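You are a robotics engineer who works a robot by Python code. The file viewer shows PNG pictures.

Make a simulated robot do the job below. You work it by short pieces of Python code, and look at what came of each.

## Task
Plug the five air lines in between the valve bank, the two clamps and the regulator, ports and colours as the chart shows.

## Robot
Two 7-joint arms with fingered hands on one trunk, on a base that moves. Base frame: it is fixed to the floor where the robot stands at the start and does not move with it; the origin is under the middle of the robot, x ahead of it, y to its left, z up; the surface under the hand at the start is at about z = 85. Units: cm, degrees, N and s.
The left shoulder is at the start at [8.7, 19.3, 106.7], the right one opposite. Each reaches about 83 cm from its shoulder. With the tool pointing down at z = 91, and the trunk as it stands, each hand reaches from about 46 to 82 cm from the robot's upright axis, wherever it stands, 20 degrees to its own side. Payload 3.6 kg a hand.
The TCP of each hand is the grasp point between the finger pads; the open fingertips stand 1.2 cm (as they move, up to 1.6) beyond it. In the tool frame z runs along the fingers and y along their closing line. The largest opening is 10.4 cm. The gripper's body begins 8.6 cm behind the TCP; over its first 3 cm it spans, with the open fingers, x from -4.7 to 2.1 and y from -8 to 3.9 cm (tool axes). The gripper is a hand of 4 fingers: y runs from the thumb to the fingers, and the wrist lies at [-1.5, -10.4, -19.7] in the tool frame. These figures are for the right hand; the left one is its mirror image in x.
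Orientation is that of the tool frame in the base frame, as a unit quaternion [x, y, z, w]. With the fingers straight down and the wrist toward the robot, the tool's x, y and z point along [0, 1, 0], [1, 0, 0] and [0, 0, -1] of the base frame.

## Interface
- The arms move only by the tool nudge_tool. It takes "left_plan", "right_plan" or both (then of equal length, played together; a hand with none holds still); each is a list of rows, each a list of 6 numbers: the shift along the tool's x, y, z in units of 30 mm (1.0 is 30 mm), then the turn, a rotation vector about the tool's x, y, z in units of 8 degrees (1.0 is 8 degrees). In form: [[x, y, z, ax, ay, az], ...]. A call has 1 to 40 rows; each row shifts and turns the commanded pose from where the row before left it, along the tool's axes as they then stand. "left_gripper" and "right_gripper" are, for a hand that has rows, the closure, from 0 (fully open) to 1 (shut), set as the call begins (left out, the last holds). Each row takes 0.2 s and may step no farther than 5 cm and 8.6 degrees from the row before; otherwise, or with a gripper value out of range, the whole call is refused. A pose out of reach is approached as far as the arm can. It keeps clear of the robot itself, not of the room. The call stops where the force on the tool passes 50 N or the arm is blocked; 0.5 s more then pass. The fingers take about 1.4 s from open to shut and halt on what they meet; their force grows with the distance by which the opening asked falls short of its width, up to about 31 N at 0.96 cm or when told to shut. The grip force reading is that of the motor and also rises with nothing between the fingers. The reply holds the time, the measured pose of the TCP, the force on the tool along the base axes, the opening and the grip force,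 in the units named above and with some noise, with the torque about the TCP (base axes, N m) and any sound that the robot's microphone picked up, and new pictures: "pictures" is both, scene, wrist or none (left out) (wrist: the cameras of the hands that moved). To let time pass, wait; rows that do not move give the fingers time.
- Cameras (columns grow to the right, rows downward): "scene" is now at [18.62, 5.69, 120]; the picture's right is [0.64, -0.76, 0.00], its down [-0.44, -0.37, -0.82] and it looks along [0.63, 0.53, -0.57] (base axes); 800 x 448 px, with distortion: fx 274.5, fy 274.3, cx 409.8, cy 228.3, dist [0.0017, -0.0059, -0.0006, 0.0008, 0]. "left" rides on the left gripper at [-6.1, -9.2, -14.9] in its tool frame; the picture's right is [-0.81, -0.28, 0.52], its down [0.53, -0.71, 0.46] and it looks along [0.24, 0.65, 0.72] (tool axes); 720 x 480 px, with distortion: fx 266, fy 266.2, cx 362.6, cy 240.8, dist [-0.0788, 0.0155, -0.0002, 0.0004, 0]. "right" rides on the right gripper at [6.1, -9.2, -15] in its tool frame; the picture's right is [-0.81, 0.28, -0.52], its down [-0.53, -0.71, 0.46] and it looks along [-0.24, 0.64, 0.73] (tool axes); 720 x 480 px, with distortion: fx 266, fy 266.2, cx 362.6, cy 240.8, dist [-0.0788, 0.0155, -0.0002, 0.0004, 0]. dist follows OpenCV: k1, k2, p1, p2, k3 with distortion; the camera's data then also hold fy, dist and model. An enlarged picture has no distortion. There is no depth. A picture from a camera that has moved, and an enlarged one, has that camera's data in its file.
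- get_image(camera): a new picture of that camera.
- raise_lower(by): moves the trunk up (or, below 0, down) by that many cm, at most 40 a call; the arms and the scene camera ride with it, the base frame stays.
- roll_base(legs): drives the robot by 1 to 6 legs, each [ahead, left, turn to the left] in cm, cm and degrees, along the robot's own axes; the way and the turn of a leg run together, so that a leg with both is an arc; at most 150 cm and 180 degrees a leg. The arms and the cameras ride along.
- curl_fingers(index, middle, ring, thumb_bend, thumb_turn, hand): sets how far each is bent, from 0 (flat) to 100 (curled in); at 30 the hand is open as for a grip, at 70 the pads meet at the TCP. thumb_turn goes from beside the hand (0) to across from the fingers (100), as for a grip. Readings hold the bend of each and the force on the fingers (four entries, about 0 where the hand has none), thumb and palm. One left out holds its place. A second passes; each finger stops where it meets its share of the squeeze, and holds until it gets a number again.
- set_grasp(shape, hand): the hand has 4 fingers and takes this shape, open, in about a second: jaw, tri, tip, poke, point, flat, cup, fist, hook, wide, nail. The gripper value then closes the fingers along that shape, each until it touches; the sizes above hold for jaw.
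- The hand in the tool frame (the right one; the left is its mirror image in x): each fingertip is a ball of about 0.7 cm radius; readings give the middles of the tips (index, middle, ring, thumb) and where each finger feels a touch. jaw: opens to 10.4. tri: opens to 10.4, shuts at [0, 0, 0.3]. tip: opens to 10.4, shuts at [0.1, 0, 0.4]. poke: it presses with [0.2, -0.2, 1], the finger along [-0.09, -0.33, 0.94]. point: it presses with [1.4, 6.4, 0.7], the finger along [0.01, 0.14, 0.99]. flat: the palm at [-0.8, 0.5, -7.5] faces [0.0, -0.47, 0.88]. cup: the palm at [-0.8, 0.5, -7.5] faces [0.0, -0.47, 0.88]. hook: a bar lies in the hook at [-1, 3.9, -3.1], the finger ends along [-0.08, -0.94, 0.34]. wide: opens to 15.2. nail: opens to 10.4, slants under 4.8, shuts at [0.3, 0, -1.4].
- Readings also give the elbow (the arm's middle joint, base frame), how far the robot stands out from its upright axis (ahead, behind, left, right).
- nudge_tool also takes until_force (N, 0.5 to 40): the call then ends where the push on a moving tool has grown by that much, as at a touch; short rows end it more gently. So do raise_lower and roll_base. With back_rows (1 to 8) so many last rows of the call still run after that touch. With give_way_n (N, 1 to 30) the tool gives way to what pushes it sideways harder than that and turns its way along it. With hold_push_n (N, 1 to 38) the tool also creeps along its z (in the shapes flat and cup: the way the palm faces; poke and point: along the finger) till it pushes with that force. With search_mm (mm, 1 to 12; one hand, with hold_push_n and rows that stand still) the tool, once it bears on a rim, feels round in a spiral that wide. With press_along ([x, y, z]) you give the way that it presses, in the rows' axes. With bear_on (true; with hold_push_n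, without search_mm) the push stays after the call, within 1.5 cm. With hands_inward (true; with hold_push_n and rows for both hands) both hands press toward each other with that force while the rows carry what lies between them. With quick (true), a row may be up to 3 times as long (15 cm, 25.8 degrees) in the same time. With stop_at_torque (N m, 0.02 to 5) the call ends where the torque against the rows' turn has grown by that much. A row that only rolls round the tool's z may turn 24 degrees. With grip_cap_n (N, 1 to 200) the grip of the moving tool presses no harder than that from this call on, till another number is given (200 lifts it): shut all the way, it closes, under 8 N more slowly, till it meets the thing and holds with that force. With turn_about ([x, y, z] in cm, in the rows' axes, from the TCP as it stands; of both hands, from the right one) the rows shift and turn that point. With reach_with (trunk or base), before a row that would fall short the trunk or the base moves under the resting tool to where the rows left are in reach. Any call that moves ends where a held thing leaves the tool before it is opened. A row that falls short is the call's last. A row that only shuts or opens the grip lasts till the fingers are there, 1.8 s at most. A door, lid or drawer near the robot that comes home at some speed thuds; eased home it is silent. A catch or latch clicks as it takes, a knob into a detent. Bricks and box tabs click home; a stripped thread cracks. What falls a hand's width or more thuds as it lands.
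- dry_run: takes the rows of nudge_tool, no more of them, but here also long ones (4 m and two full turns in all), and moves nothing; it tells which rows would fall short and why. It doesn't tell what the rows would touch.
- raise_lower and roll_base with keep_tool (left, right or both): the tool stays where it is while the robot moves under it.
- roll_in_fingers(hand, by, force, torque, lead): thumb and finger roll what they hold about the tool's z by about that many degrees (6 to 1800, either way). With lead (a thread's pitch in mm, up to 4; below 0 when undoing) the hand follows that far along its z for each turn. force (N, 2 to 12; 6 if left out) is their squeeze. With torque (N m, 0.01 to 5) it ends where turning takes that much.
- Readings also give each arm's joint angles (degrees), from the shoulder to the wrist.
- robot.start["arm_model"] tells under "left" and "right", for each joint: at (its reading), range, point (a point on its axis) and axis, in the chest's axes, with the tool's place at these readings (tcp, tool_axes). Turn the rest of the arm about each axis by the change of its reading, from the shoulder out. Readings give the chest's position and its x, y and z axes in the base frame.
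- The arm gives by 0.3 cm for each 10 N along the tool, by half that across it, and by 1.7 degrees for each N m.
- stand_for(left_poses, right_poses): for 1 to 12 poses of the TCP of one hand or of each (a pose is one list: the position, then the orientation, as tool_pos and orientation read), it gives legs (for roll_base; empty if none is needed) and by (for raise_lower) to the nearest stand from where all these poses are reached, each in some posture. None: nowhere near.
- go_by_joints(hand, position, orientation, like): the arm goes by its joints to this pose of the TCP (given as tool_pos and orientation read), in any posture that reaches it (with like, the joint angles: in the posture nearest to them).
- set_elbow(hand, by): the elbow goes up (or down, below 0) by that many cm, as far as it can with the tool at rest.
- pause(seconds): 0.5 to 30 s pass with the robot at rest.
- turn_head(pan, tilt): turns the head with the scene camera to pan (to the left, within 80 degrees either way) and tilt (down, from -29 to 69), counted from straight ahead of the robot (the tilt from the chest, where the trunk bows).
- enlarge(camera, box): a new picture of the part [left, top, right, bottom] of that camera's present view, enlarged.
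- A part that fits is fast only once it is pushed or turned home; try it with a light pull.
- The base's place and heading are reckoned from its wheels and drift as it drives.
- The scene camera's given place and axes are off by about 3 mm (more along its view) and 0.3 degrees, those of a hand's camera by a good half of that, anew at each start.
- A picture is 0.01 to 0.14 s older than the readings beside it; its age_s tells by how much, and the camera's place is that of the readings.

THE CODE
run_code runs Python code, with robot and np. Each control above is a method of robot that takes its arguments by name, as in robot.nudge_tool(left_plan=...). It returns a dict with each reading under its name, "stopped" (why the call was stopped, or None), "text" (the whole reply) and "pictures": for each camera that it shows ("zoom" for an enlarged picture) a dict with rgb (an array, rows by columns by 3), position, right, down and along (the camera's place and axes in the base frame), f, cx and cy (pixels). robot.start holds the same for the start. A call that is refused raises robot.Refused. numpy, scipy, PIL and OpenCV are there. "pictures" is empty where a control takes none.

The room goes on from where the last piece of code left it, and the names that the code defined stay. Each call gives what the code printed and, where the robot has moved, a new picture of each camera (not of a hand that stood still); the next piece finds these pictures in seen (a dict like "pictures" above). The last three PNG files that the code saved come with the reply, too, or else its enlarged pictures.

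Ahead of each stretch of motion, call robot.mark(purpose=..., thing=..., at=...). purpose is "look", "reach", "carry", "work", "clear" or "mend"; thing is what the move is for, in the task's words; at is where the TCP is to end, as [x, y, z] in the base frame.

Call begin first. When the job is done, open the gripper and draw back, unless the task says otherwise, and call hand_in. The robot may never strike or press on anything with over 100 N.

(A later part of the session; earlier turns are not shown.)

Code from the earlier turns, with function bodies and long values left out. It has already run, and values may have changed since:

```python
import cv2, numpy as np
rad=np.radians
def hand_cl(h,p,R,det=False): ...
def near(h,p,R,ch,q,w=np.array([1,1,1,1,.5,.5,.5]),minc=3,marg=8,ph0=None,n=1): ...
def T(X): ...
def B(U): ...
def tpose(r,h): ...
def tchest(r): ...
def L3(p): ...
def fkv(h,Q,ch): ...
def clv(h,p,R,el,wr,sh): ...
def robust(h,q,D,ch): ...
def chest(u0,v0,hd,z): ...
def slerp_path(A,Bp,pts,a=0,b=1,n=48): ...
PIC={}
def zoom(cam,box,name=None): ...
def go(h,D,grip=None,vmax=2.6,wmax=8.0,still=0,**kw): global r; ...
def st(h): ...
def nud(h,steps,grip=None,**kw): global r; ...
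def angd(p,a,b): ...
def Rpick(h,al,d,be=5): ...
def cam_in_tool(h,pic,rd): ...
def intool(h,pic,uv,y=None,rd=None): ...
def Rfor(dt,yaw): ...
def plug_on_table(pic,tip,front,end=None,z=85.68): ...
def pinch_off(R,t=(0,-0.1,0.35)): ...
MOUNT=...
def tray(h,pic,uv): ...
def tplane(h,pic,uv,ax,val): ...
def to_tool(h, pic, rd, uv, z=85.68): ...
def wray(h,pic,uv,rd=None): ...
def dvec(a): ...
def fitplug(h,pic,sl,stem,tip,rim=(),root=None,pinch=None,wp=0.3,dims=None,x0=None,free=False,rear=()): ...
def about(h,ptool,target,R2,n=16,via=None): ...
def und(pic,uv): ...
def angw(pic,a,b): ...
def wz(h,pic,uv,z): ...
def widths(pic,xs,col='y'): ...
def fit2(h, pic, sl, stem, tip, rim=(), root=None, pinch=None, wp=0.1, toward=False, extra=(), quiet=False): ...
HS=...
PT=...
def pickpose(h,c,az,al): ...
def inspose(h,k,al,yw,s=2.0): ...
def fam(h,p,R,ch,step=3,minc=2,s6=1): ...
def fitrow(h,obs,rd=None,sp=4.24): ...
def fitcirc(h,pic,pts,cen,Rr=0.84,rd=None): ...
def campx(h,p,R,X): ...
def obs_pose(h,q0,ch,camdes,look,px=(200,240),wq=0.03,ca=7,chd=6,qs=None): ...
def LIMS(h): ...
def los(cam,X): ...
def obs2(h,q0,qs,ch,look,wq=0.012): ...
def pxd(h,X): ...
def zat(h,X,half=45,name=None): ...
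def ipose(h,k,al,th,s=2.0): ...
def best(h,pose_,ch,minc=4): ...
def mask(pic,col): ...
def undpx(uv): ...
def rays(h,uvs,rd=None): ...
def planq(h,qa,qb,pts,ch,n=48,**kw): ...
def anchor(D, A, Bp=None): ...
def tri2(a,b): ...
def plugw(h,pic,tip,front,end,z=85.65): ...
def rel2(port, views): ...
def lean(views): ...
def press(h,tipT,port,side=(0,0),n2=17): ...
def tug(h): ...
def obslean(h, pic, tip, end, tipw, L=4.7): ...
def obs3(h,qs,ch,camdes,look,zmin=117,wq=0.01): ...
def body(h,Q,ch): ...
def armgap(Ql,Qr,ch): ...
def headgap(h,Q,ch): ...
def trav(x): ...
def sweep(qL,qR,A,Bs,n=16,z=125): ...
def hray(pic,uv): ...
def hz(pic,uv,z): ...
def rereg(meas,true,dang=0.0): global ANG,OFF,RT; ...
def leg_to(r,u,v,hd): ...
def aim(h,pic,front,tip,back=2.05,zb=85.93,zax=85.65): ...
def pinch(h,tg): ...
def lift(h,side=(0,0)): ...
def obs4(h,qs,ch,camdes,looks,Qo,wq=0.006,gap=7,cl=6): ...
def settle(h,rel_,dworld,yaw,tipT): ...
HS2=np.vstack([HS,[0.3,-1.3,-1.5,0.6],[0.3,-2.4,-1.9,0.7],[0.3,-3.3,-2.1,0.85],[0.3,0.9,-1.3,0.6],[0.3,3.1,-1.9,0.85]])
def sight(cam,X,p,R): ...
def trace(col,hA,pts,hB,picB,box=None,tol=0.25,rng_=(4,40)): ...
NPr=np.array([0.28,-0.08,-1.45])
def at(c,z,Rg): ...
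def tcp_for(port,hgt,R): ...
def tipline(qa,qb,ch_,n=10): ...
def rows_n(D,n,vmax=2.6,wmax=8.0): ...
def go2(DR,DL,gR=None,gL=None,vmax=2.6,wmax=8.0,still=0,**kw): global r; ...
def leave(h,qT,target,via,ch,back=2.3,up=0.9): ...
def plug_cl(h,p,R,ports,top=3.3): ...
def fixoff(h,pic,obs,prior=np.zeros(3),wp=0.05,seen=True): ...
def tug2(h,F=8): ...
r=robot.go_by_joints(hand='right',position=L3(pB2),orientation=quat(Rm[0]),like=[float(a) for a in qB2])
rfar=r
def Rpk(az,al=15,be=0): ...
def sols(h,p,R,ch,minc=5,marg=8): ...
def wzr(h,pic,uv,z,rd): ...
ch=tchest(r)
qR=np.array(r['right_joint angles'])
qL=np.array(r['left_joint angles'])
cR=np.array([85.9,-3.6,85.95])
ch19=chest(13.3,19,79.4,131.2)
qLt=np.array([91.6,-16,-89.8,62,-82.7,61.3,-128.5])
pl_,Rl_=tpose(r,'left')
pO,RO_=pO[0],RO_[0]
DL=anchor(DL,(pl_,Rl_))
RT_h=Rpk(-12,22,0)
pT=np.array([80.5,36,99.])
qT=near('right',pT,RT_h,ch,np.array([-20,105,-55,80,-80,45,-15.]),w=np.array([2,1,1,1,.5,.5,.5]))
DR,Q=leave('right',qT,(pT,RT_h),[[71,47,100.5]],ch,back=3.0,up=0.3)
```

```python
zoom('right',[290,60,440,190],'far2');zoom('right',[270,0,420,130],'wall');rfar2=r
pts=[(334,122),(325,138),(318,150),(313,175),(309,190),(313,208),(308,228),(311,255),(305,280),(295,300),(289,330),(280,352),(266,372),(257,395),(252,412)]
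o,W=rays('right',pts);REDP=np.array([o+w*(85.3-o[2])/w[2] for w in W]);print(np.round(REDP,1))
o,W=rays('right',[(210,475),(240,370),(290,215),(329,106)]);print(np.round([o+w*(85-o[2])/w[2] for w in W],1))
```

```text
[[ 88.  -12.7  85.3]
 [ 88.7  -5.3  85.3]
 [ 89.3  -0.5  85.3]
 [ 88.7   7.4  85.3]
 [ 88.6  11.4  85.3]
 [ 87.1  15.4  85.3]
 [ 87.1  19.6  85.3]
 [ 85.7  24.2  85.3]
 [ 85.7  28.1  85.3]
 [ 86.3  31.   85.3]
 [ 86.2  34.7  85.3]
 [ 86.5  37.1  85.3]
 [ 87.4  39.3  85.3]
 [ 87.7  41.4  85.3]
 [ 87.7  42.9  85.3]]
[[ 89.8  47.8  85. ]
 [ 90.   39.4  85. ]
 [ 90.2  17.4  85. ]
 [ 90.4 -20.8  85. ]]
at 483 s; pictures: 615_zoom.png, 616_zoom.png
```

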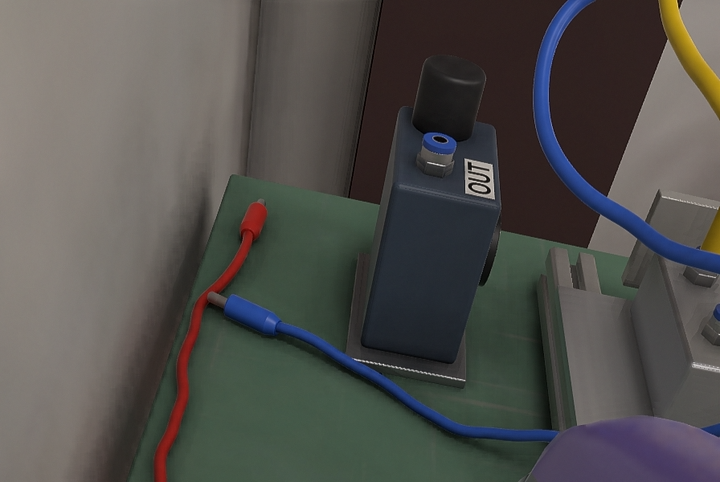

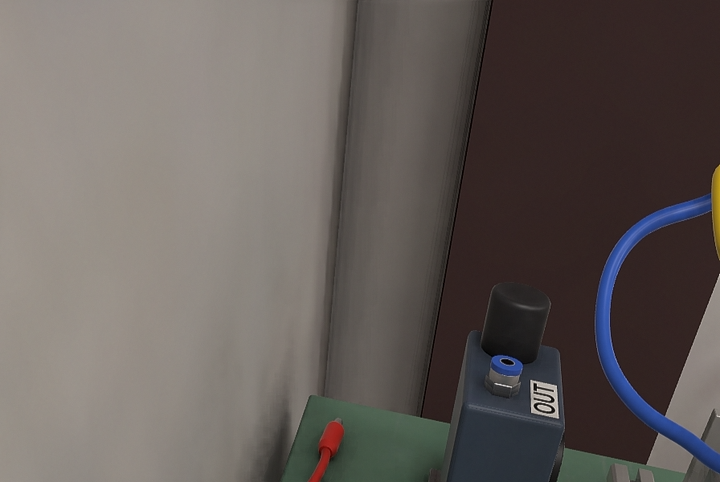

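```python
for uv in((356,10),(328,380)):
    o,w=wray('right',PIC['wall'],uv);print([np.round(o+w*(vv-o[1])/w[1],1) for vv in(-40,-47.5)])
f2,d2_,az2=plugw('right',PIC['far2'],(209,297),(229,305),(275,325))
plugw('right',PIC['far2'],(262,201),(258,210),(248,235))
X,e=tri2(wray('right',PIC['far2'],(440,139)),wray('right',PIC['far'],(436,358),rfar));print('REG',X,e)
print('top',[np.round(wz('right',PIC['far2'],uv,95.1),1) for uv in((400,108),(394,185),(500,203),(497,128))],wz('right',PIC['far2'],(440,139),96.6))
print('base',[np.round(wz('right',PIC['far2'],uv,85.4),1) for uv in((347,355),(466,381),(358,256))])
print('blue',[np.round(wz('right',PIC['far2'],uv,85.3),1) for uv in((300,333),(350,363),(400,395),(460,430),(540,436))])
```

```text
[array([ 91.4, -40. , 103.5]), array([ 92.3, -47.5, 102.5])]
[array([ 91.2, -40. ,  78.2]), array([ 92. , -47.5,  75. ])]
tip [89.1  -4.36 85.65] front [87.89 -3.95 85.65] end [85.1  -2.85 85.65] az -20.7 len 1.28 4.28
tip [ 87.76 -17.09  85.65] front [ 87.85 -15.76  85.65] end [ 88.   -12.28  85.65] az -92.8 len 1.33 4.81
REG [78.34 -5.13 96.09] 0.3267809839168059
top [array([ 80.3, -11. ,  95.1]), array([80.2, -1.5, 95.1]), array([74.9, -2. , 95.1]), array([ 74.8, -11.2,  95.1])] [78.29 -4.05 96.6 ]
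base [array([80.8, -1.7, 85.4]), array([73.9, -1.4, 85.4]), array([ 81. , -13. ,  85.4])]
blue [array([83.6, -3.1, 85.3]), array([80.6, -1.1, 85.3]), array([77.6,  1. , 85.3]), array([74.3,  3.1, 85.3]), array([69.8,  2.3, 85.3])]
at 483 s; pictures: none, as the robot has not moved
```

```python
robot.mark(purpose='reach',thing='second blue air line, right end',at=L3([86,-3.6,84.6]))
r=robot.roll_base(legs=[leg_to(r,13.4,19.5,79.3)]);st('right');st('left');ch=tchest(r);print(ch[0],r['robot x, y, heading'])
zoom('right',[200,130,440,330],'far2')
```

```text
t 485.7 stop None | p [80.79  4.67 98.84] F [-0.2 -0.4 -0.1] open 2.21 ff 0.2 [0.0, 0.0, 0.1, 0.0, 0.0, 0.1]
   idx [ 0.31  1.81 -1.3 ] thb [ 0.23 -1.95 -1.51] q [-31 124 -60  97 -68  31  -1] elb [ 61.  21. 142.]
t 485.7 stop None | p [ 49.4   44.78 108.24] F [-0.1  0.1 -0.8] open 2.08 ff 0.1 [0.1, 0.0, 0.0, 0.1, 0.0, 0.0]
   idx [-0.32  1.72 -1.41] thb [-0.21 -1.81 -1.54] q [  89  -16  -86   62  -88   64 -128] elb [ 11.  49. 127.]
[ 13.31  17.12 131.31] [11.52, 20.88, 89.6]
at 486 s; pictures: scene, right, left, 618_zoom.png
```

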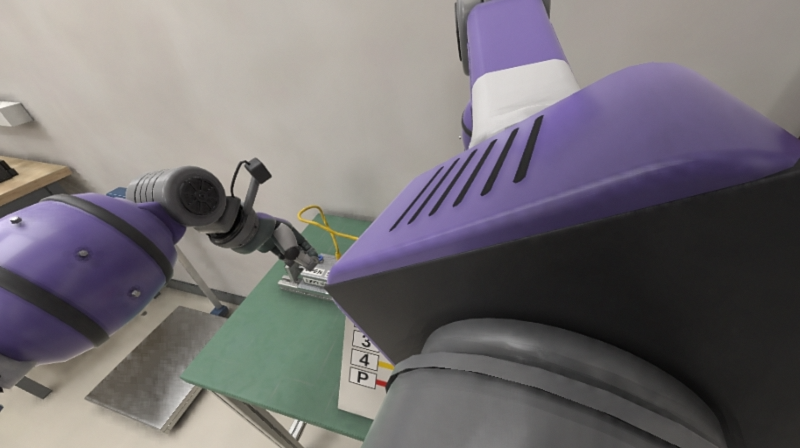

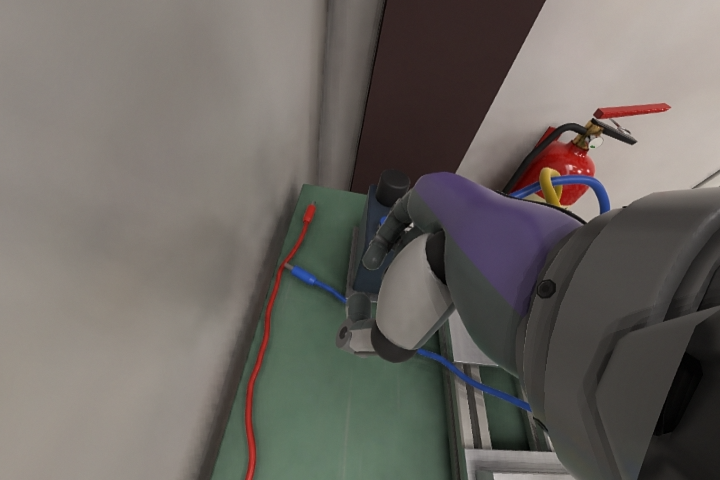

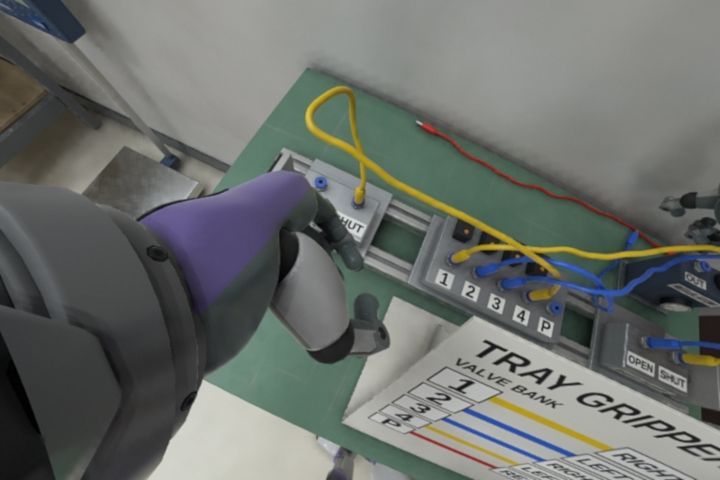

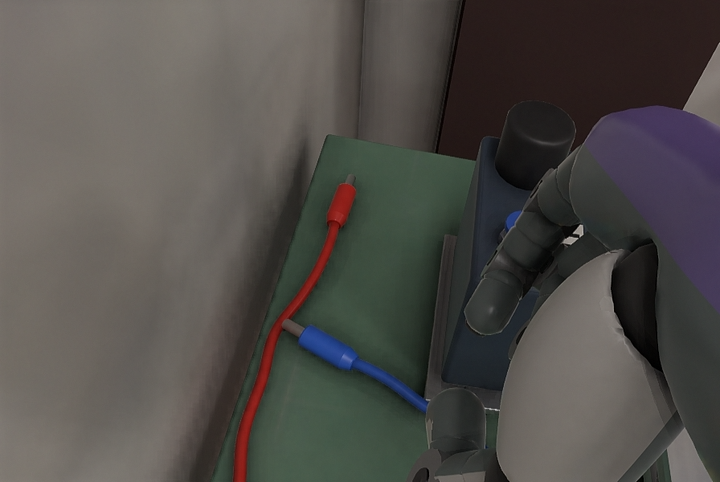

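```python
f2,d2_,az2=plugw('right',PIC['far2'],(285,323),(306,335),(354,364))
print('corner',wz('right',PIC['far2'],(328,135),85),'base',[np.round(wz('right',PIC['far2'],uv,85.4),2) for uv in((427,399),(445,236))],'body foot',wz('right',PIC['far2'],(444,380),85.4))
for z_ in(94.6,95.1): print('top',z_,wz('right',PIC['far2'],(483,139),z_))
cR=f2-2.05*d2_;cR[2]=85.95;print(cR)
for az in(-21,-14,-8):
  for al in(12,15,18,21):
   for be in(-4,0):
    R=Rpk(az,al,be);pp_=cR-R@NPr;S=sols('right',pp_,R,ch);P_=S[S[:,5]>0]
    print(az,al,be,np.round(hand_cl('right',pp_,R,True),1)[[0,5,6,7,10,11,13,14]],len(P_),np.round(P_[np.abs(P_[:,0]+15).argmin()]).astype(int) if len(P_) else '')
```

```text
tip [89.1  -4.79 85.65] front [87.82 -4.26 85.65] end [84.94 -2.97 85.65] az -23.7 len 1.39 4.54
corner [ 90.52 -21.61  85.  ] base [array([80.8 , -1.74, 85.4 ]), array([ 81.06, -13.48,  85.4 ])] body foot [80.02 -3.02 85.4 ]
top 94.6 [ 80.29 -12.36  94.6 ]
top 95.1 [ 80.35 -11.72  95.1 ]
[85.94 -3.43 85.95]
-21 12 -4 [-2.2  3.   1.1  0.9  0.7  2.8  0.6  1.8] 0 
-21 12 0 [-1.8  2.4  0.8  0.7  1.   2.5  0.6  1.7] 30 [-14  75 -40  33 -80  63 -36]
-21 15 -4 [-1.4  2.7  0.8  0.6  0.7  2.7  0.5  1.7] 27 [-14  72 -32  33 -95  68 -30]
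-21 15 0 [-1.1  2.1  0.5  0.4  1.   2.4  0.5  1.6] 33 [-16  78 -44  39 -79  59 -29]
-21 18 -4 [-0.7  2.6  0.5  0.3  0.7  2.7  0.4  1.6] 30 [-14  75 -40  38 -90  64 -24]
-21 18 0 [-0.3  1.9  0.2  0.1  0.9  2.4  0.4  1.5] 35 [-16  79 -48  43 -79  56 -23]
-21 21 -4 [ 0.1  2.4  0.2 -0.   0.6  2.7  0.3  1.5] 32 [-14  77 -44  42 -91  61 -18]
-21 21 0 [ 0.5  1.8 -0.2 -0.1  0.9  2.4  0.3  1.4] 34 [-15  81 -52  46 -81  54 -17]
-14 12 -4 [-1.   2.4  0.9  1.   0.7  2.8  0.9  1.7] 32 [-15  77 -44  39 -84  60 -34]
-14 12 0 [-0.7  1.8  0.7  0.9  1.   2.5  0.8  1.6] 36 [-16  81 -52  43 -73  53 -35]
-14 15 -4 [-0.2  2.1  0.5  0.7  0.7  2.7  0.8  1.5] 34 [-15  79 -48  44 -84  57 -27]
-14 15 0 [0.  1.5 0.3 0.6 1.  2.4 0.7 1.5] 36 [-15  82 -56  47 -75  50 -28]
-14 18 -4 [0.6 1.9 0.1 0.4 0.7 2.7 0.7 1.4] 34 [-15  81 -52  48 -86  54 -21]
-14 18 0 [ 0.8  1.3 -0.1  0.3  0.9  2.4  0.6  1.4] 37 [-16  83 -56  50 -78  48 -21]
-14 21 -4 [ 1.4  1.7 -0.2  0.1  0.6  2.7  0.6  1.3] 34 [-16  82 -52  51 -89  53 -14]
-14 21 0 [ 1.6  1.1 -0.4 -0.   0.9  2.4  0.5  1.3] 36 [-14  84 -60  53 -82  46 -14]
-8 12 -4 [0.1 1.8 0.7 1.1 0.7 2.8 1.1 1.6] 35 [-16  81 -52  47 -81  52 -32]
-8 12 0 [0.2 1.3 0.6 1.1 1.  2.5 1.1 1.6] 37 [-14  84 -60  49 -72  46 -34]
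-8 15 -4 [0.9 1.5 0.3 0.8 0.7 2.7 1.  1.5] 36 [-15  83 -56  50 -84  49 -25]
-8 15 0 [1.  1.  0.2 0.7 1.  2.4 1.  1.4] 38 [-16  85 -60  53 -76  43 -27]
-8 18 -4 [ 1.7  1.3 -0.1  0.5  0.7  2.7  0.9  1.4] 35 [-16  84 -56  54 -88  48 -19]
-8 18 0 [ 1.8  0.7 -0.2  0.4  0.9  2.4  0.9  1.3] 37 [-17  86 -60  56 -81  41 -20]
-8 21 -4 [ 2.5  1.1 -0.5  0.2  0.6  2.7  0.8  1.3] 36 [-14  84 -60  56 -91  46 -12]
-8 21 0 [ 2.7  0.5 -0.6  0.1  0.9  2.4  0.8  1.2] 37 [-14  86 -64  58 -86  40 -12]
at 486 s; pictures: none, as the robot has not moved
```

```python
Rp=Rpk(-12,16.5,-2);pk=cR-Rp@NPr;hv=pk+[-0.1,0.3,2.8];p,R=tpose(r,'right');qR=np.array(r['right_joint angles'])
D=slerp_path(R,Rp,[p,[84.3,1.5,95],[85.8,-1.8,90.5],hv],n=32);robust('right',qR,D+[(pk,Rp)],ch)
print([round(hand_cl('right',*x),1) for x in D[::2]],np.round(hand_cl('right',pk,Rp,True),1))
```

```text
end [-23  82 -44  49 -84  51 -24] [ 62.   8. 124.] min arm 8.4 hand 0.1 maxerr [0. 0.]
  end [-30  80 -34  49 -88  53 -23] [ 62.   8. 124.] min arm 8.2 hand 0.1 maxerr [0. 0.]
  end [-26  81 -41  49 -85  52 -23] [ 62.   8. 124.] min arm 8.3 hand 0.1 maxerr [0. 0.]
[np.float64(6.5), np.float64(5.8), np.float64(5.1), np.float64(4.4), np.float64(3.8), np.float64(3.3), np.float64(2.6), np.float64(1.9), np.float64(1.1), np.float64(0.5), np.float64(0.2), np.float64(0.3), np.float64(0.4), np.float64(0.5), np.float64(0.6), np.float64(0.5), np.float64(0.3)] [0.7 1.6 4.2 5.9 3.8 1.5 0.1 0.5 3.9 3.  0.8 2.6 0.8 0.8 1.4 1.8 1.9]
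at 486 s; pictures: none, as the robot has not moved
```

```python
robot.mark(purpose='reach',thing='second blue air line, right end',at=L3(pk))
go('right',D[:17],grip=0.8,vmax=2.2)
p,R=tpose(r,'right');go('right',anchor(D[16:],(p,R),(hv,Rp)),vmax=1.0,still=1,until_force=6)
zoom('right',[280,215,430,335],'pk')
```

```text
t 487.3 stop None | p [84.77  0.5  93.83] F [ 0.6  1.  -1.1] open 2.11 ff 0.2 [0.0, 0.1, 0.1, 0.0, 0.0, 0.0]
   idx [ 0.34  1.81 -1.23] thb [ 0.23 -1.95 -1.51] q [-30 108 -57  77 -67  38 -14] elb [ 64.  16. 136.]
t 490.3 stop stopped in row 8 (right hand): the force on the tool changed by as much as was asked; the commanded pose now lies on the row's line, as far along as the tool got | p [85.88 -2.26 89.61] F [ 5.8 -0.   1. ] open 2.09 ff 0.0 [0.0, 0.1, 4.7, 0.0, 0.1, 0.0]
   idx [ 0.34  1.81 -1.23] thb [ 0.23 -1.95 -1.51] q [-30  96 -52  63 -69  44 -23] elb [ 64.  12. 131.]
at 490 s; pictures: scene, right, 622_zoom.png
```

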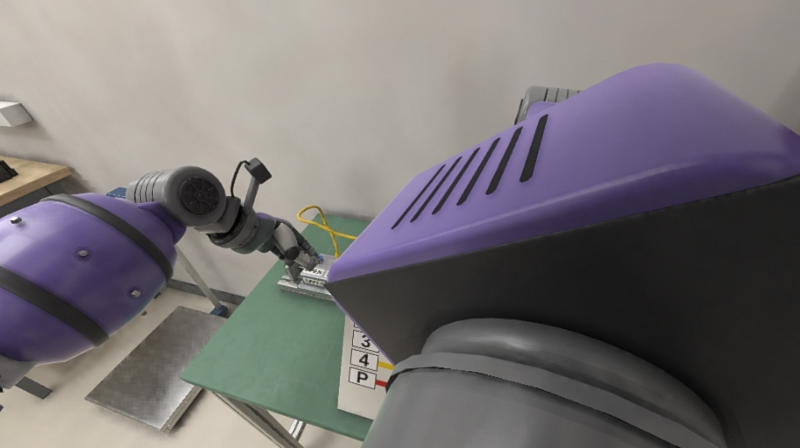

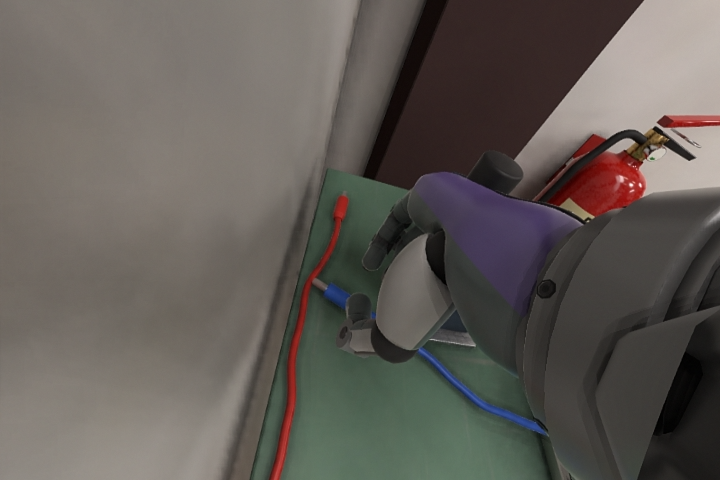

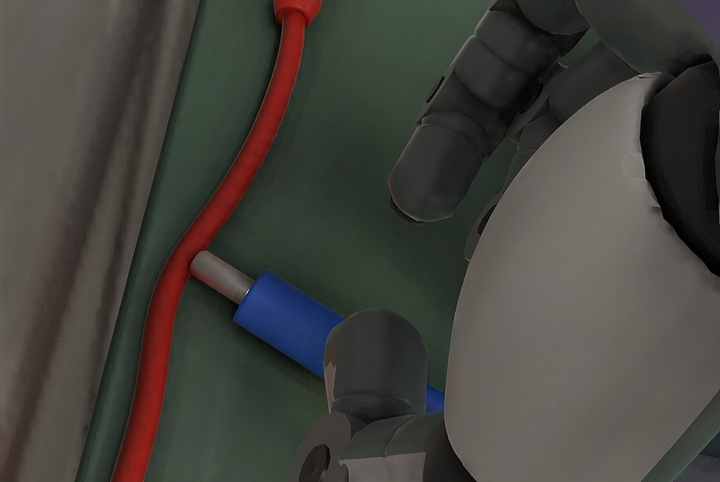

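```python
p,R=tpose(r,'right');print(r['right_touch'],r['right_torque']);tc=np.array(r['right_touch'][2]);print('touch world',p+R@tc)
tg=aim('right',PIC['pk'],(251,296),(197,261),zb=85.95)
cR=tg+R@np.array([0.28,-0.08,-1.45])
for az in(-21,-16,-12,-8):
  for al in(8,11,14,16.5):
    Rr=Rpk(az,al,-2);pp_=cR-Rr@NPr;S=sols('right',pp_,Rr,ch);P_=S[S[:,5]>0]
    print(az,al,'ring',np.round(pp_+Rr@tc,2),np.round(hand_cl('right',pp_,Rr,True),1)[[0,5,6,7]],len(P_))
```

```text
[None, None, [-3.71, 2.81, -6.62], None] [-0.05, 0.29, 0.14]
touch world [80.05 -3.73 95.03]
front [87.63 -4.03 85.65] az -23.6 len 1.37 TCP [85.86 -3.37 84.48] shift [-0.02 -1.11 -5.13]
-21 8 ring [80.41 -4.09 90.61] [-2.8  3.   1.3  1. ] 0
-21 11 ring [80.19 -4.01 90.36] [-2.1  2.8  0.9  0.7] 25
-21 14 ring [79.99 -3.94 90.1 ] [-1.3  2.5  0.6  0.4] 31
-21 16.5 ring [79.82 -3.89 89.87] [-0.7  2.4  0.3  0.2] 33
-16 8 ring [80.51 -4.55 90.61] [-2.   2.7  1.2  1.1] 29
-16 11 ring [80.29 -4.49 90.36] [-1.3  2.4  0.8  0.8] 33
-16 14 ring [80.07 -4.44 90.1 ] [-0.5  2.1  0.4  0.5] 35
-16 16.5 ring [79.91 -4.4  89.87] [0.2 1.9 0.1 0.2] 35
-12 8 ring [80.62 -4.91 90.61] [-1.4  2.3  1.1  1.2] 34
-12 11 ring [80.39 -4.87 90.36] [-0.6  2.   0.7  0.9] 36
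-12 14 ring [80.17 -4.83 90.1 ] [0.2 1.8 0.3 0.6] 36
-12 16.5 ring [80.   -4.81 89.87] [ 0.8  1.6 -0.   0.3] 35
-8 8 ring [80.75 -5.27 90.61] [-0.7  2.   1.   1.3] 36
-8 11 ring [80.52 -5.24 90.36] [0.1 1.7 0.6 1. ] 36
-8 14 ring [80.3  -5.22 90.1 ] [0.9 1.4 0.2 0.7] 36
-8 16.5 ring [80.13 -5.2  89.87] [ 1.5  1.2 -0.1  0.4] 36
at 490 s; pictures: none, as the robot has not moved
```

```python
Rk=Rpk(-14,16,4);ib=np.array([-0.09,5.43,0.22]);dR=np.array([np.cos(rad(-23.6)),np.sin(rad(-23.6)),0])
tp=cR-dR*0.55;S_=tp+1.85*np.array([dR[1],-dR[0],0]);S_[2]=86.15;pS=S_-Rk@ib;print(tp,S_,pS,'palm edge',pS+Rk@[-4.7,3.9,-8.6],'thumb',pS+Rk@[-0.06,-5.5,0.26],hand_cl('right',pS,Rk,True)[0])
D=slerp_path(R,Rk,[p,[86.05,0.0,89.7],pS+[0,0,1.6]],a=0.2,n=16);robust('right',np.array(r['right_joint angles']),D+[(pS,Rk)],ch)
go('right',D,grip=0.1,vmax=0.9,wmax=3,still=2)
zoom('right',[270,170,450,400],'pk');p,R=tpose(r,'right');print('index',p+R@np.array(r['right_fingertips'][0]),r['right_fingertips'])
```

```text
[85.25 -2.99 85.95] [84.51 -4.69 86.15] [85.84  0.55 86.76] palm edge [78.1  -2.03 93.45] thumb [87.19  5.88 86.88] 0.8071035983149841
  end [-27  91 -47  59 -71  45 -21] [ 63.  11. 129.] min arm 8.7 hand 0.4 maxerr [0. 0.]
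  end [-28  91 -46  59 -71  45 -21] [ 63.  11. 129.] min arm 8.7 hand 0.4 maxerr [0. 0.]
  end [-27  91 -47  59 -71  45 -21] [ 63.  11. 129.] min arm 8.7 hand 0.4 maxerr [0. 0.]
t 492.2 stop None | p [85.79  0.59 88.34] F [0.  0.1 0. ] open 9.54 ff 0.1 [0.1, 0.0, 0.1, 0.1, 0.0, 0.0]
   idx [0.1  4.93 0.47] thb [ 0.09 -5.48  0.28] q [-27  96 -51  63 -66  43 -22] elb [ 64.  12. 131.]
index [84.82 -4.21 87.57] [[0.1, 4.93, 0.47], [-0.83, -0.29, -4.68], [-2.47, -0.63, -5.51], [0.09, -5.48, 0.28]]
at 492 s; pictures: scene, right, 625_zoom.png
```

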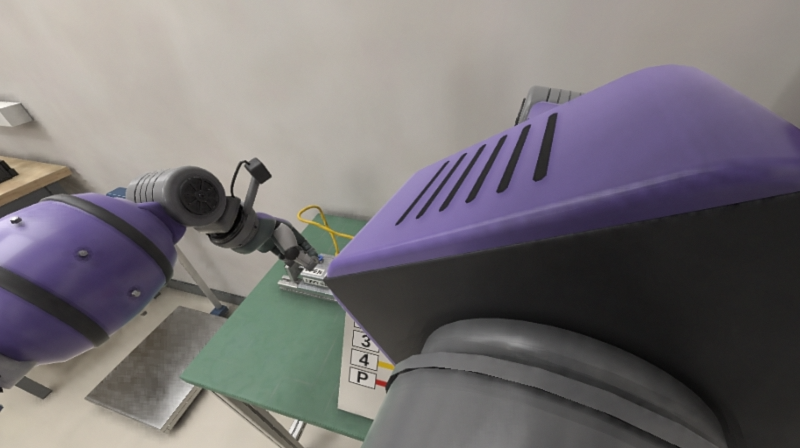

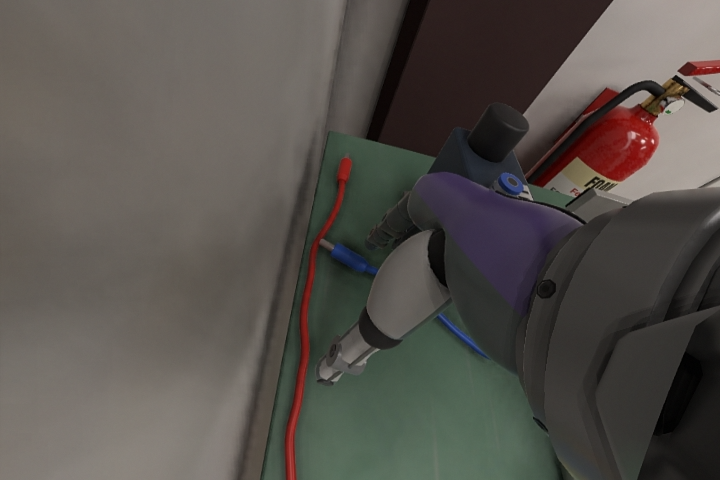

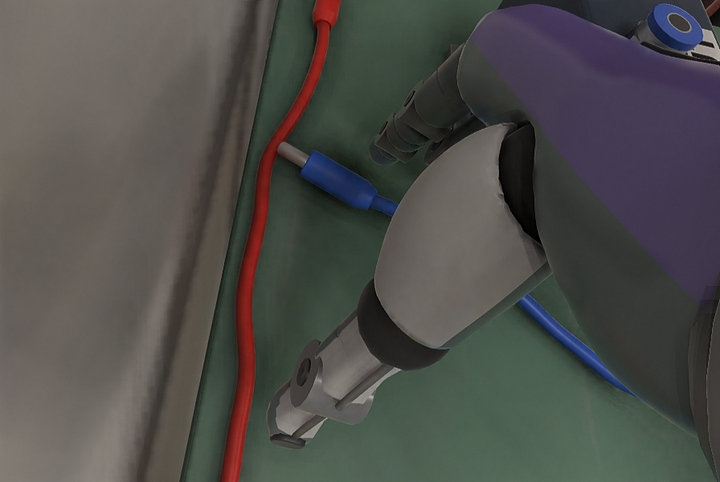

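```python
print('ball',wz('right',PIC['pk'],(384,150),87.65),'taper',wz('right',PIC['pk'],(372,202),85.65))
REGrays=[wray('right',PIC['pk'],(679,22))]
nud('right',[[-0.1,-0.2,-0.6],[-0.05,-0.05,-0.8],[-0.15,0.4,-0.05],[-0.35,1.0,0],[-0.5,1.3,0],[-0.5,1.3,0],[-0.35,1.0,0],[-0.15,0.4,0],[0,0,0]],until_force=8)
zoom('right',[270,170,450,350],'pk')
```

```text
ball [84.94 -4.14 87.65] taper [84.82 -2.83 85.65]
t 495.6 stop None | p [83.89  5.87 87.07] F [ 0.8 -0.3 -0.4] open 9.51 ff 0.0 [0.1, 0.0, 0.1, 0.1, 0.0, 0.0]
   idx [0.03 5.38 0.41] thb [ 0.09 -5.48  0.28] q [-24  94 -43  69 -80  50 -10] elb [ 64.  12. 130.]
at 496 s; pictures: scene, right, 628_zoom.png
```

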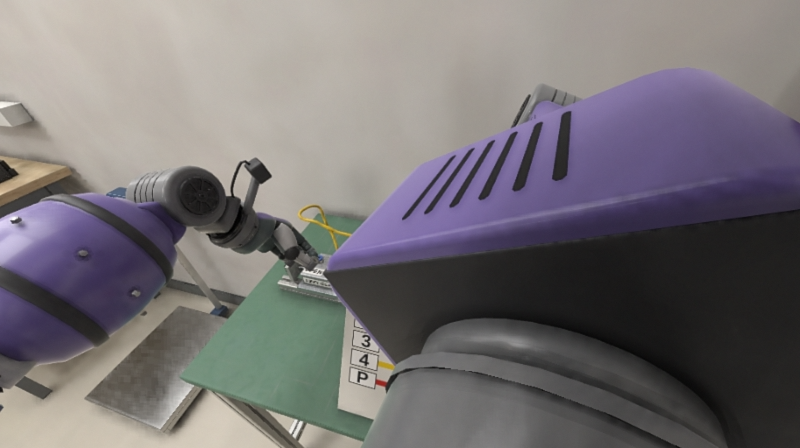

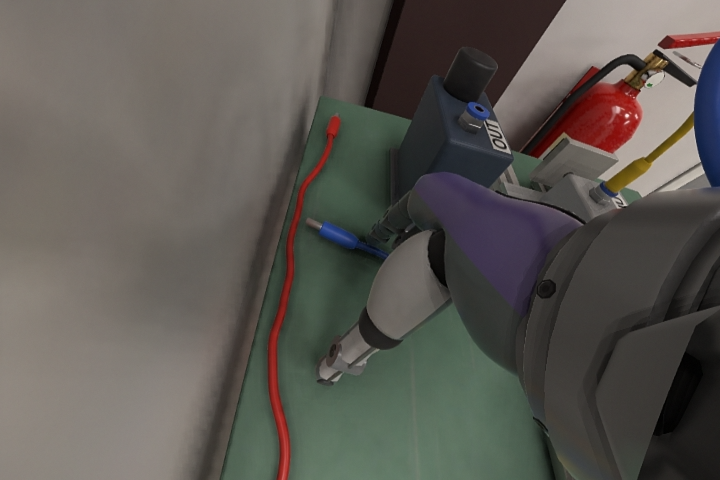

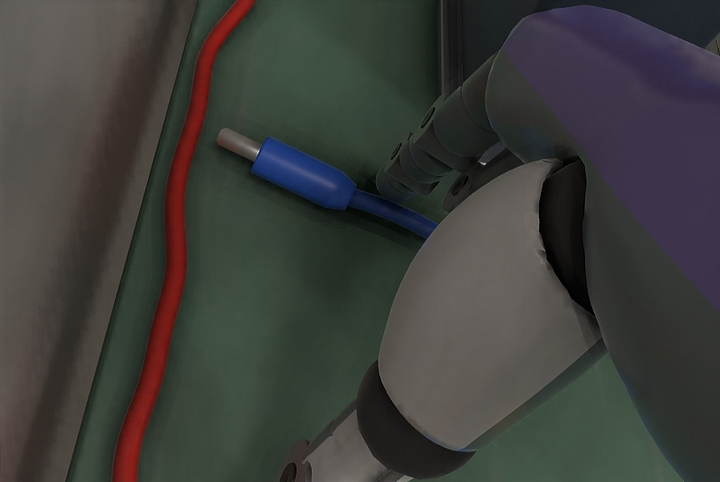

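```python
HS=np.vstack([HS,[[-3.0,2.6,-6.6,0.8],[-3.7,2.9,-9.0,1.0],[-3.7,0,-10.5,1.0]]]);HS2=np.vstack([HS2,HS[-3:]])
tg=aim('right',PIC['pk'],(262,158),(221,135),zb=85.95);p,R=tpose(r,'right');cR=tg+R@np.array([0.28,-0.08,-1.45]);print(cR)
z_=zoom('right',[440,70,530,140],'reg')
for az in(-18,-12,-6):
  for al in(15,18):
    Rr=Rpk(az,al,0);pp_=cR-Rr@NPr;S=sols('right',pp_,Rr,ch);P_=S[S[:,5]>0]
    print(az,al,np.round(hand_cl('right',pp_,Rr,True),1)[[0,5,6,7,13,17,18,19]],len(P_))
```

```text
front [87.01  0.39 85.65] az -22.1 len 1.50 TCP [85.25  1.15 84.48] shift [ 1.35 -4.71 -2.59]
[85.11  1.16 85.95]
-18 15 [0.2 5.5 2.6 0.8 0.7 1.6 1.5 4.4] 32
-18 18 [1.  5.5 2.6 0.7 0.7 1.7 1.6 4.5] 31
-12 15 [1.2 5.1 2.3 0.6 0.5 1.1 0.9 3.8] 33
-12 18 [2.  5.1 2.2 0.5 0.4 1.1 0.9 3.9] 33
-6 15 [2.2 4.7 2.  0.6 0.4 0.6 0.2 3.1] 34
-6 18 [3.  4.6 1.9 0.4 0.3 0.6 0.2 3.2] 34
at 496 s; pictures: 630_zoom.png
```

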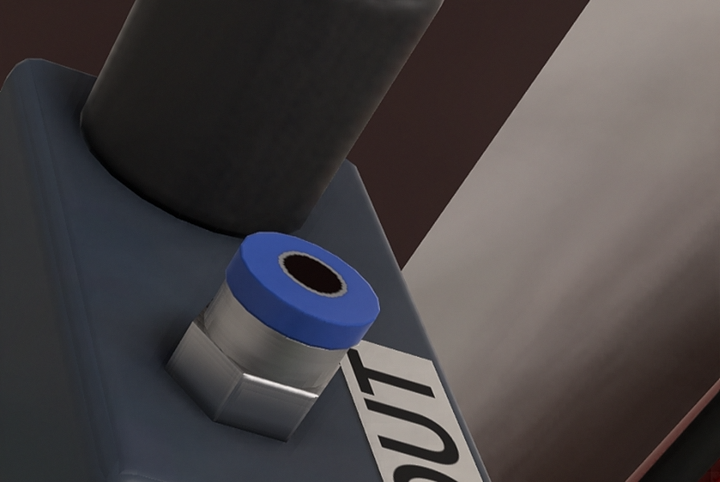

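```python
REGrays.append(wray('right',PIC['reg'],(312,273)));print('REG',tri2(*REGrays))
Rp=Rpk(-18,16.5,0);pk=cR-Rp@np.array([0.28,-0.08,-1.45]);hv=pk+[0,0,1.7]
D=slerp_path(R,Rp,[p,[84.3,4.3,87.9],hv],n=16)
robot.mark(purpose='reach',thing='second blue air line, right end',at=L3(pk))
go('right',D,grip=0.8,vmax=1.1,wmax=3,still=1);zoom('right',[290,215,440,315],'pk')
```

```text
REG (array([78.53, -4.53, 96.43]), np.float64(0.1051959876862455))
t 497.8 stop None | p [84.95  1.   86.1 ] F [-0.8 -0.7  1. ] open 2.02 ff 0.1 [0.0, 0.0, 0.0, 0.1, 0.0, 0.0]
   idx [ 0.15  1.69 -1.33] thb [ 0.15 -1.98 -1.56] q [-22  87 -42  57 -81  56 -16] elb [ 63.  10. 127.]
at 498 s; pictures: scene, right, 632_zoom.png
```

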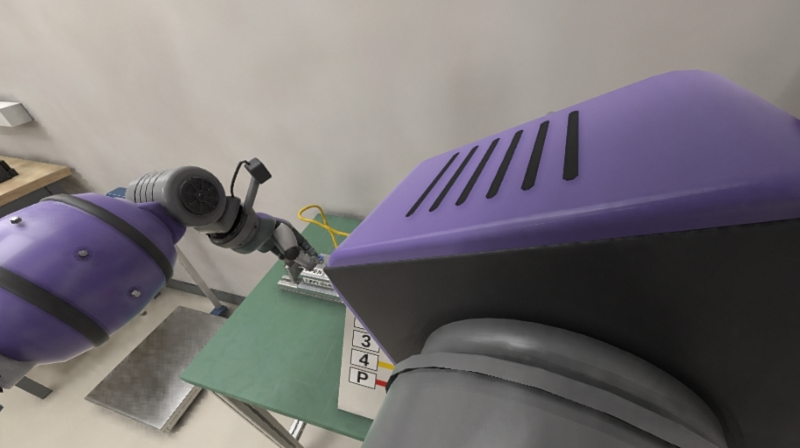

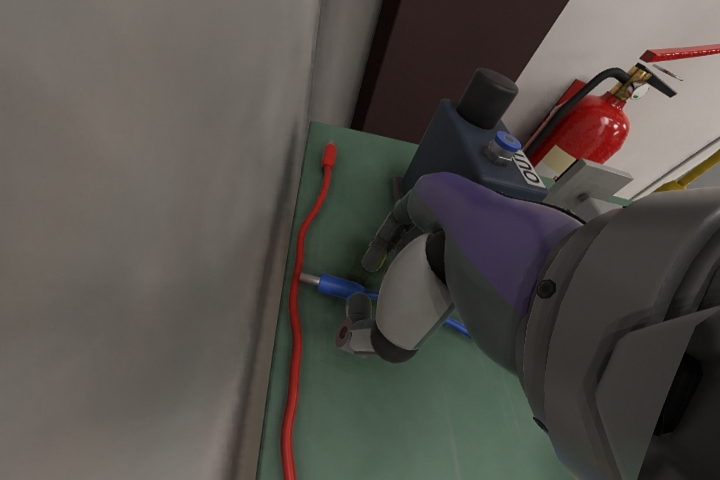

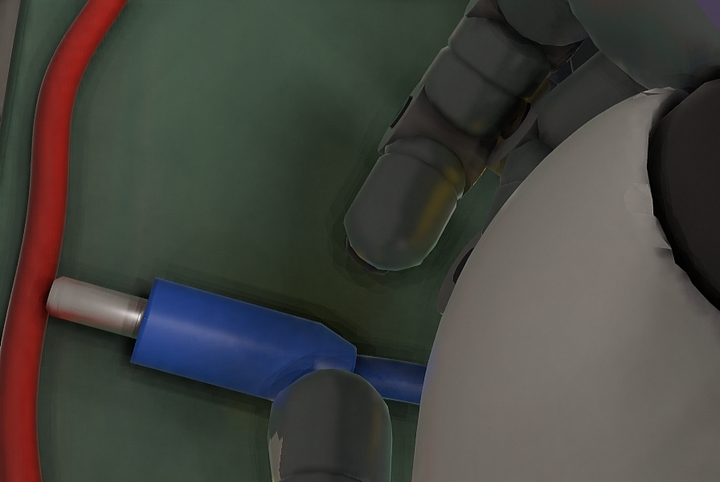

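```python
tg=aim('right',PIC['pk'],(144,321),(52,296),zb=85.93);p,R=tpose(r,'right');cR=tg+R@np.array([0.28,-0.08,-1.45]);print(cR)
for az in(-18,-14,-10):
  for al in(16.5,):
    Rr=Rpk(az,al,0);pp_=cR-Rr@NPr;S=sols('right',pp_,Rr,ch);P_=S[S[:,5]>0]
    print(az,al,np.round(hand_cl('right',pp_,Rr,True),1)[[0,5,6,7,13,17,18,19]],len(P_))
```

```text
front [87.6   0.46 85.65] az -10.6 len 1.37 TCP [85.7   0.73 84.46] shift [ 0.75 -0.27 -1.64]
[85.58  0.84 85.93]
-18 16.5 [0.2 5.3 2.5 0.8 0.7 1.3 1.2 4.1] 31
-14 16.5 [0.8 5.  2.3 0.7 0.6 1.  0.8 3.7] 33
-10 16.5 [1.5 4.7 2.1 0.7 0.6 0.7 0.3 3.3] 34
at 498 s; pictures: none, as the robot has not moved
```

```python
bm=np.array([0.25,-0.1,-1.45]);Rn=Rpk(-13,16.5,0)
D=about('right',bm,cR,Rn,8,via=(p+R@bm)*0.3+cR*0.7+[0,0,0.45])
go('right',D,vmax=0.5,wmax=3,still=1)
p,R=tpose(r,'right');print(p+R@bm,cR)
nud('right',[[0,0,0]]*5,grip=1.0,grip_cap_n=8);print(r['right_touch']);zoom('right',[290,230,410,330],'hold')
```

```text
t 499.3 stop None | p [85.65  0.64 84.5 ] F [0.4 0.1 0.1] open 2.11 ff 0.1 [0.0, 0.0, 0.0, 0.1, 0.1, 0.0]
   idx [ 0.22  1.84 -1.32] thb [ 0.15 -1.98 -1.56] q [-19  83 -42  53 -88  56 -20] elb [ 63.   9. 125.]
[85.51  0.78 85.96] [85.58  0.84 85.93]
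t 501.3 stop None | p [85.66  0.64 84.53] F [-0.4 -1.   0.3] open 0.56 ff 7.8 [7.7, 0.0, 0.1, 0.0, 7.4, 0.1]
   idx [ 0.34  0.98 -1.13] thb [ 0.32 -1.31 -1.58] q [-19  83 -42  53 -88  56 -20] elb [ 63.   9. 125.]
[[0.32, 0.42, -1.07], None, None, [0.39, -0.8, -1.21]]
at 501 s; pictures: scene, right, 636_zoom.png
```

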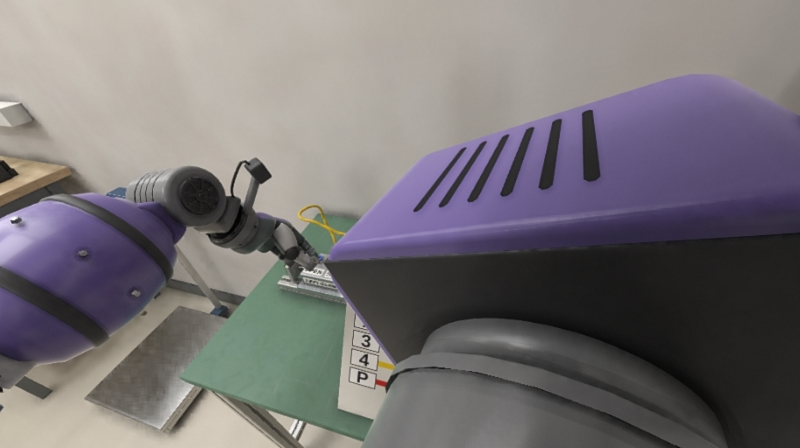

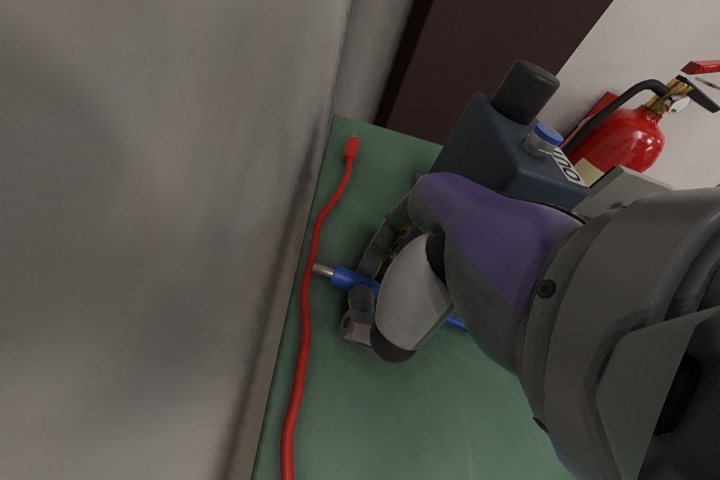

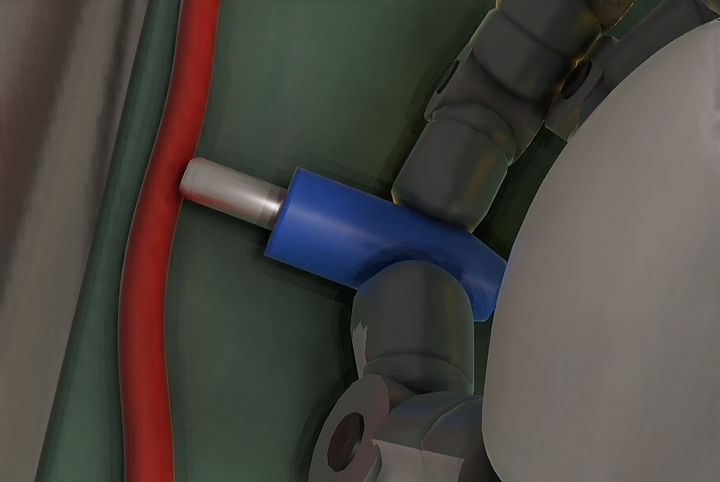

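```python
robot.mark(purpose='carry',thing='second blue air line, right end to the left clamp OPEN port',at=L3(PT['LO']+[-1,0,5]))
lift('right',(-0.8,2.0));zoom('right',[290,230,410,330],'hold')
pl=robot.get_image(camera='left')['pictures']['left'];zoom('left',[500,200,720,380],'lv')
```

```text
t 503.0 stop None | p [84.95  2.56 87.88] F [ 1.  -0.2 -0.4] open 0.46 ff 19.6 [18.6, 0.0, 0.1, 0.1, 17.9, 0.1]
   idx [ 0.34  0.98 -1.13] thb [ 0.17 -1.22 -1.54] q [-25  93 -45  64 -80  52 -15] elb [ 64.  11. 130.]
[[0.12, 0.38, -0.98], None, None, [0.38, -0.77, -1.09]]
at 503 s; pictures: scene, right, 639_zoom.png, 641_zoom.png
```

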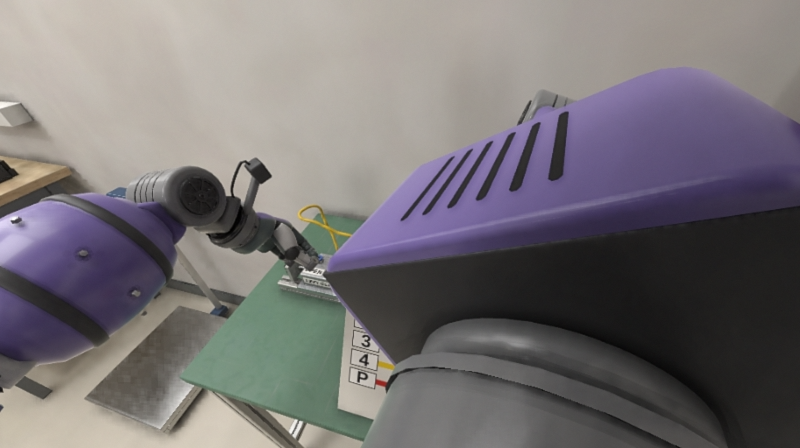

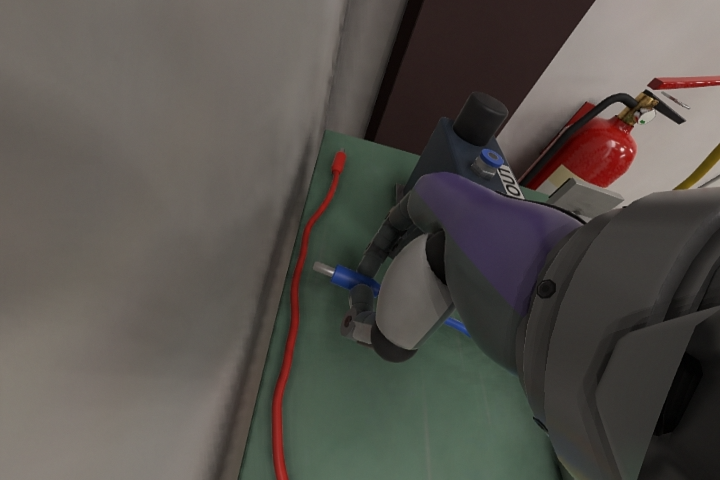

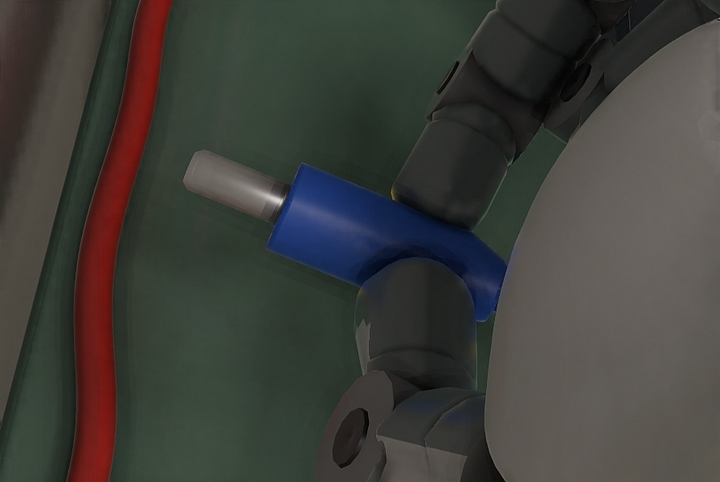

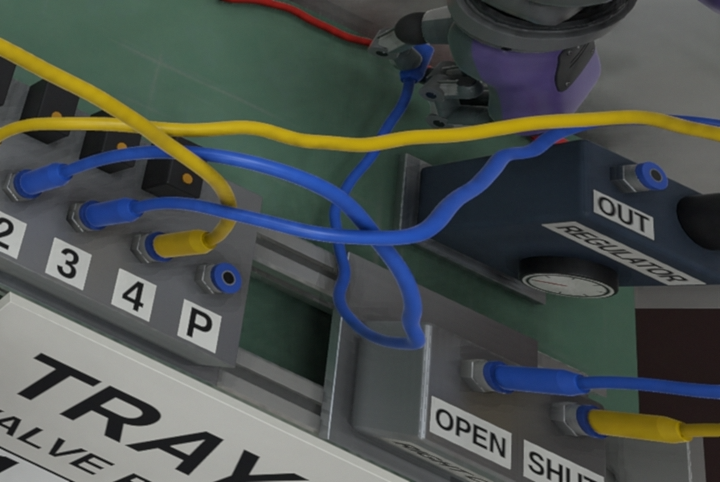

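```python
args=('right',PIC['hold'],[(305,164),(348,181),(390,198),(270,251),(312,269),(355,287)],[(210,152),(250,168),(286,183),(195,193),(232,208),(269,222)],(190,168))
C1,d1=fit2(*args,rim=[(299,165),(283,205),(267,247)],pinch=(0.45,0,-0.9),toward=True)
C2,d2=fit2(*args,rim=[(299,165),(283,205),(267,247)],pinch=(0.45,0,-0.9),toward=False)
d=(d1+d2)/2;d/=np.linalg.norm(d);C=(C1+C2)/2;tipT=C+1.44*d;print(d,tipT)
for th in(10,20,30):
    RLO=Rfor(d,th-90);pI=tcp_for(PT['LO'],1.5,RLO);print(th,np.round(hand_cl('right',pI-[0,0,2.95],RLO,True),1),'%.1f'%plug_cl('right',pI-[0,0,2.95],RLO,['LS']))
    for sv in(64,68,72,76):
        c_=chest(13.3,sv,79.4,131.2);o=[near('right',x,RLO,c_,np.array([-20,95,-45,80,-70,95,-88.]),marg=3) for x in(pI,pI-[0,0,3])]
        print('   ',sv,[None if x is None else np.round(x).astype(int).tolist() for x in o])
```

```text
front [ 2.34 -0.07 -0.49] d [ 0.97 -0.03  0.23] alpha 13.3 yaw -1.9 rms 0.013 | world dir [ 0.98 -0.2   0.05] tip [88.44  1.87 89.08]
front [ 2.32 -0.04 -0.43] d [0.96 0.01 0.29] alpha 17.1 yaw 0.4 rms 0.012 | world dir [ 0.97 -0.24 -0.02] tip [88.42  1.77 88.92]
[ 0.96 -0.01  0.26] [ 3.72 -0.08 -0.08]
10 [ 7.5  8.7 10.   9.   6.8  5.1  4.6  5.3  2.1  0.8  0.6  2.8  1.5  5.   5.   3.3  3.2  7.   9.1  8.8] 1.7
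    64 [[50, 24, 100, 67, 59, 112, -159], [56, 82, -112, 61, -61, 112, -86]]
    68 [[-17, 91, -40, 69, -63, 110, -87], [4, 85, -58, 63, -68, 112, -87]]
    72 [[-22, 94, -46, 70, -59, 103, -93], [-18, 86, -44, 63, -67, 107, -91]]
    76 [[-25, 95, -52, 69, -56, 96, -98], [-23, 87, -48, 63, -63, 101, -96]]
20 [ 7.5  8.7  9.  10.5  5.9  4.2  3.8  5.1  1.3  0.6  0.6  3.3  1.6  5.2  5.   3.5  3.2  7.1  9.   8.1] 2.2
    64 [[42, 17, 88, 74, 68, 112, -167], [56, 83, -108, 68, -71, 112, -84]]
    68 [[-15, 92, -40, 76, -71, 109, -85], [-6, 85, -45, 71, -77, 112, -85]]
    72 [[-20, 96, -46, 78, -67, 100, -90], [-17, 88, -44, 72, -73, 104, -89]]
    76 [[-25, 98, -51, 78, -64, 92, -94], [-22, 91, -48, 72, -70, 96, -93]]
30 [ 7.5  8.7  8.3 10.   5.2  3.3  3.   4.3  0.8  0.5  0.7  3.6  1.8  5.3  5.   3.7  3.1  7.1  8.4  7.6] 2.7
    64 [[-62, 110, -8, 81, -59, 97, -88], [58, 83, -108, 75, -79, 112, -82]]
    68 [[-15, 93, -39, 84, -78, 108, -83], [-10, 86, -39, 78, -85, 112, -83]]
    72 [[-20, 98, -45, 85, -75, 98, -87], [-18, 90, -42, 80, -81, 102, -86]]
    76 [[-23, 100, -51, 86, -72, 90, -90], [-23, 93, -46, 81, -77, 94, -89]]
at 503 s; pictures: none, as the robot has not moved
```

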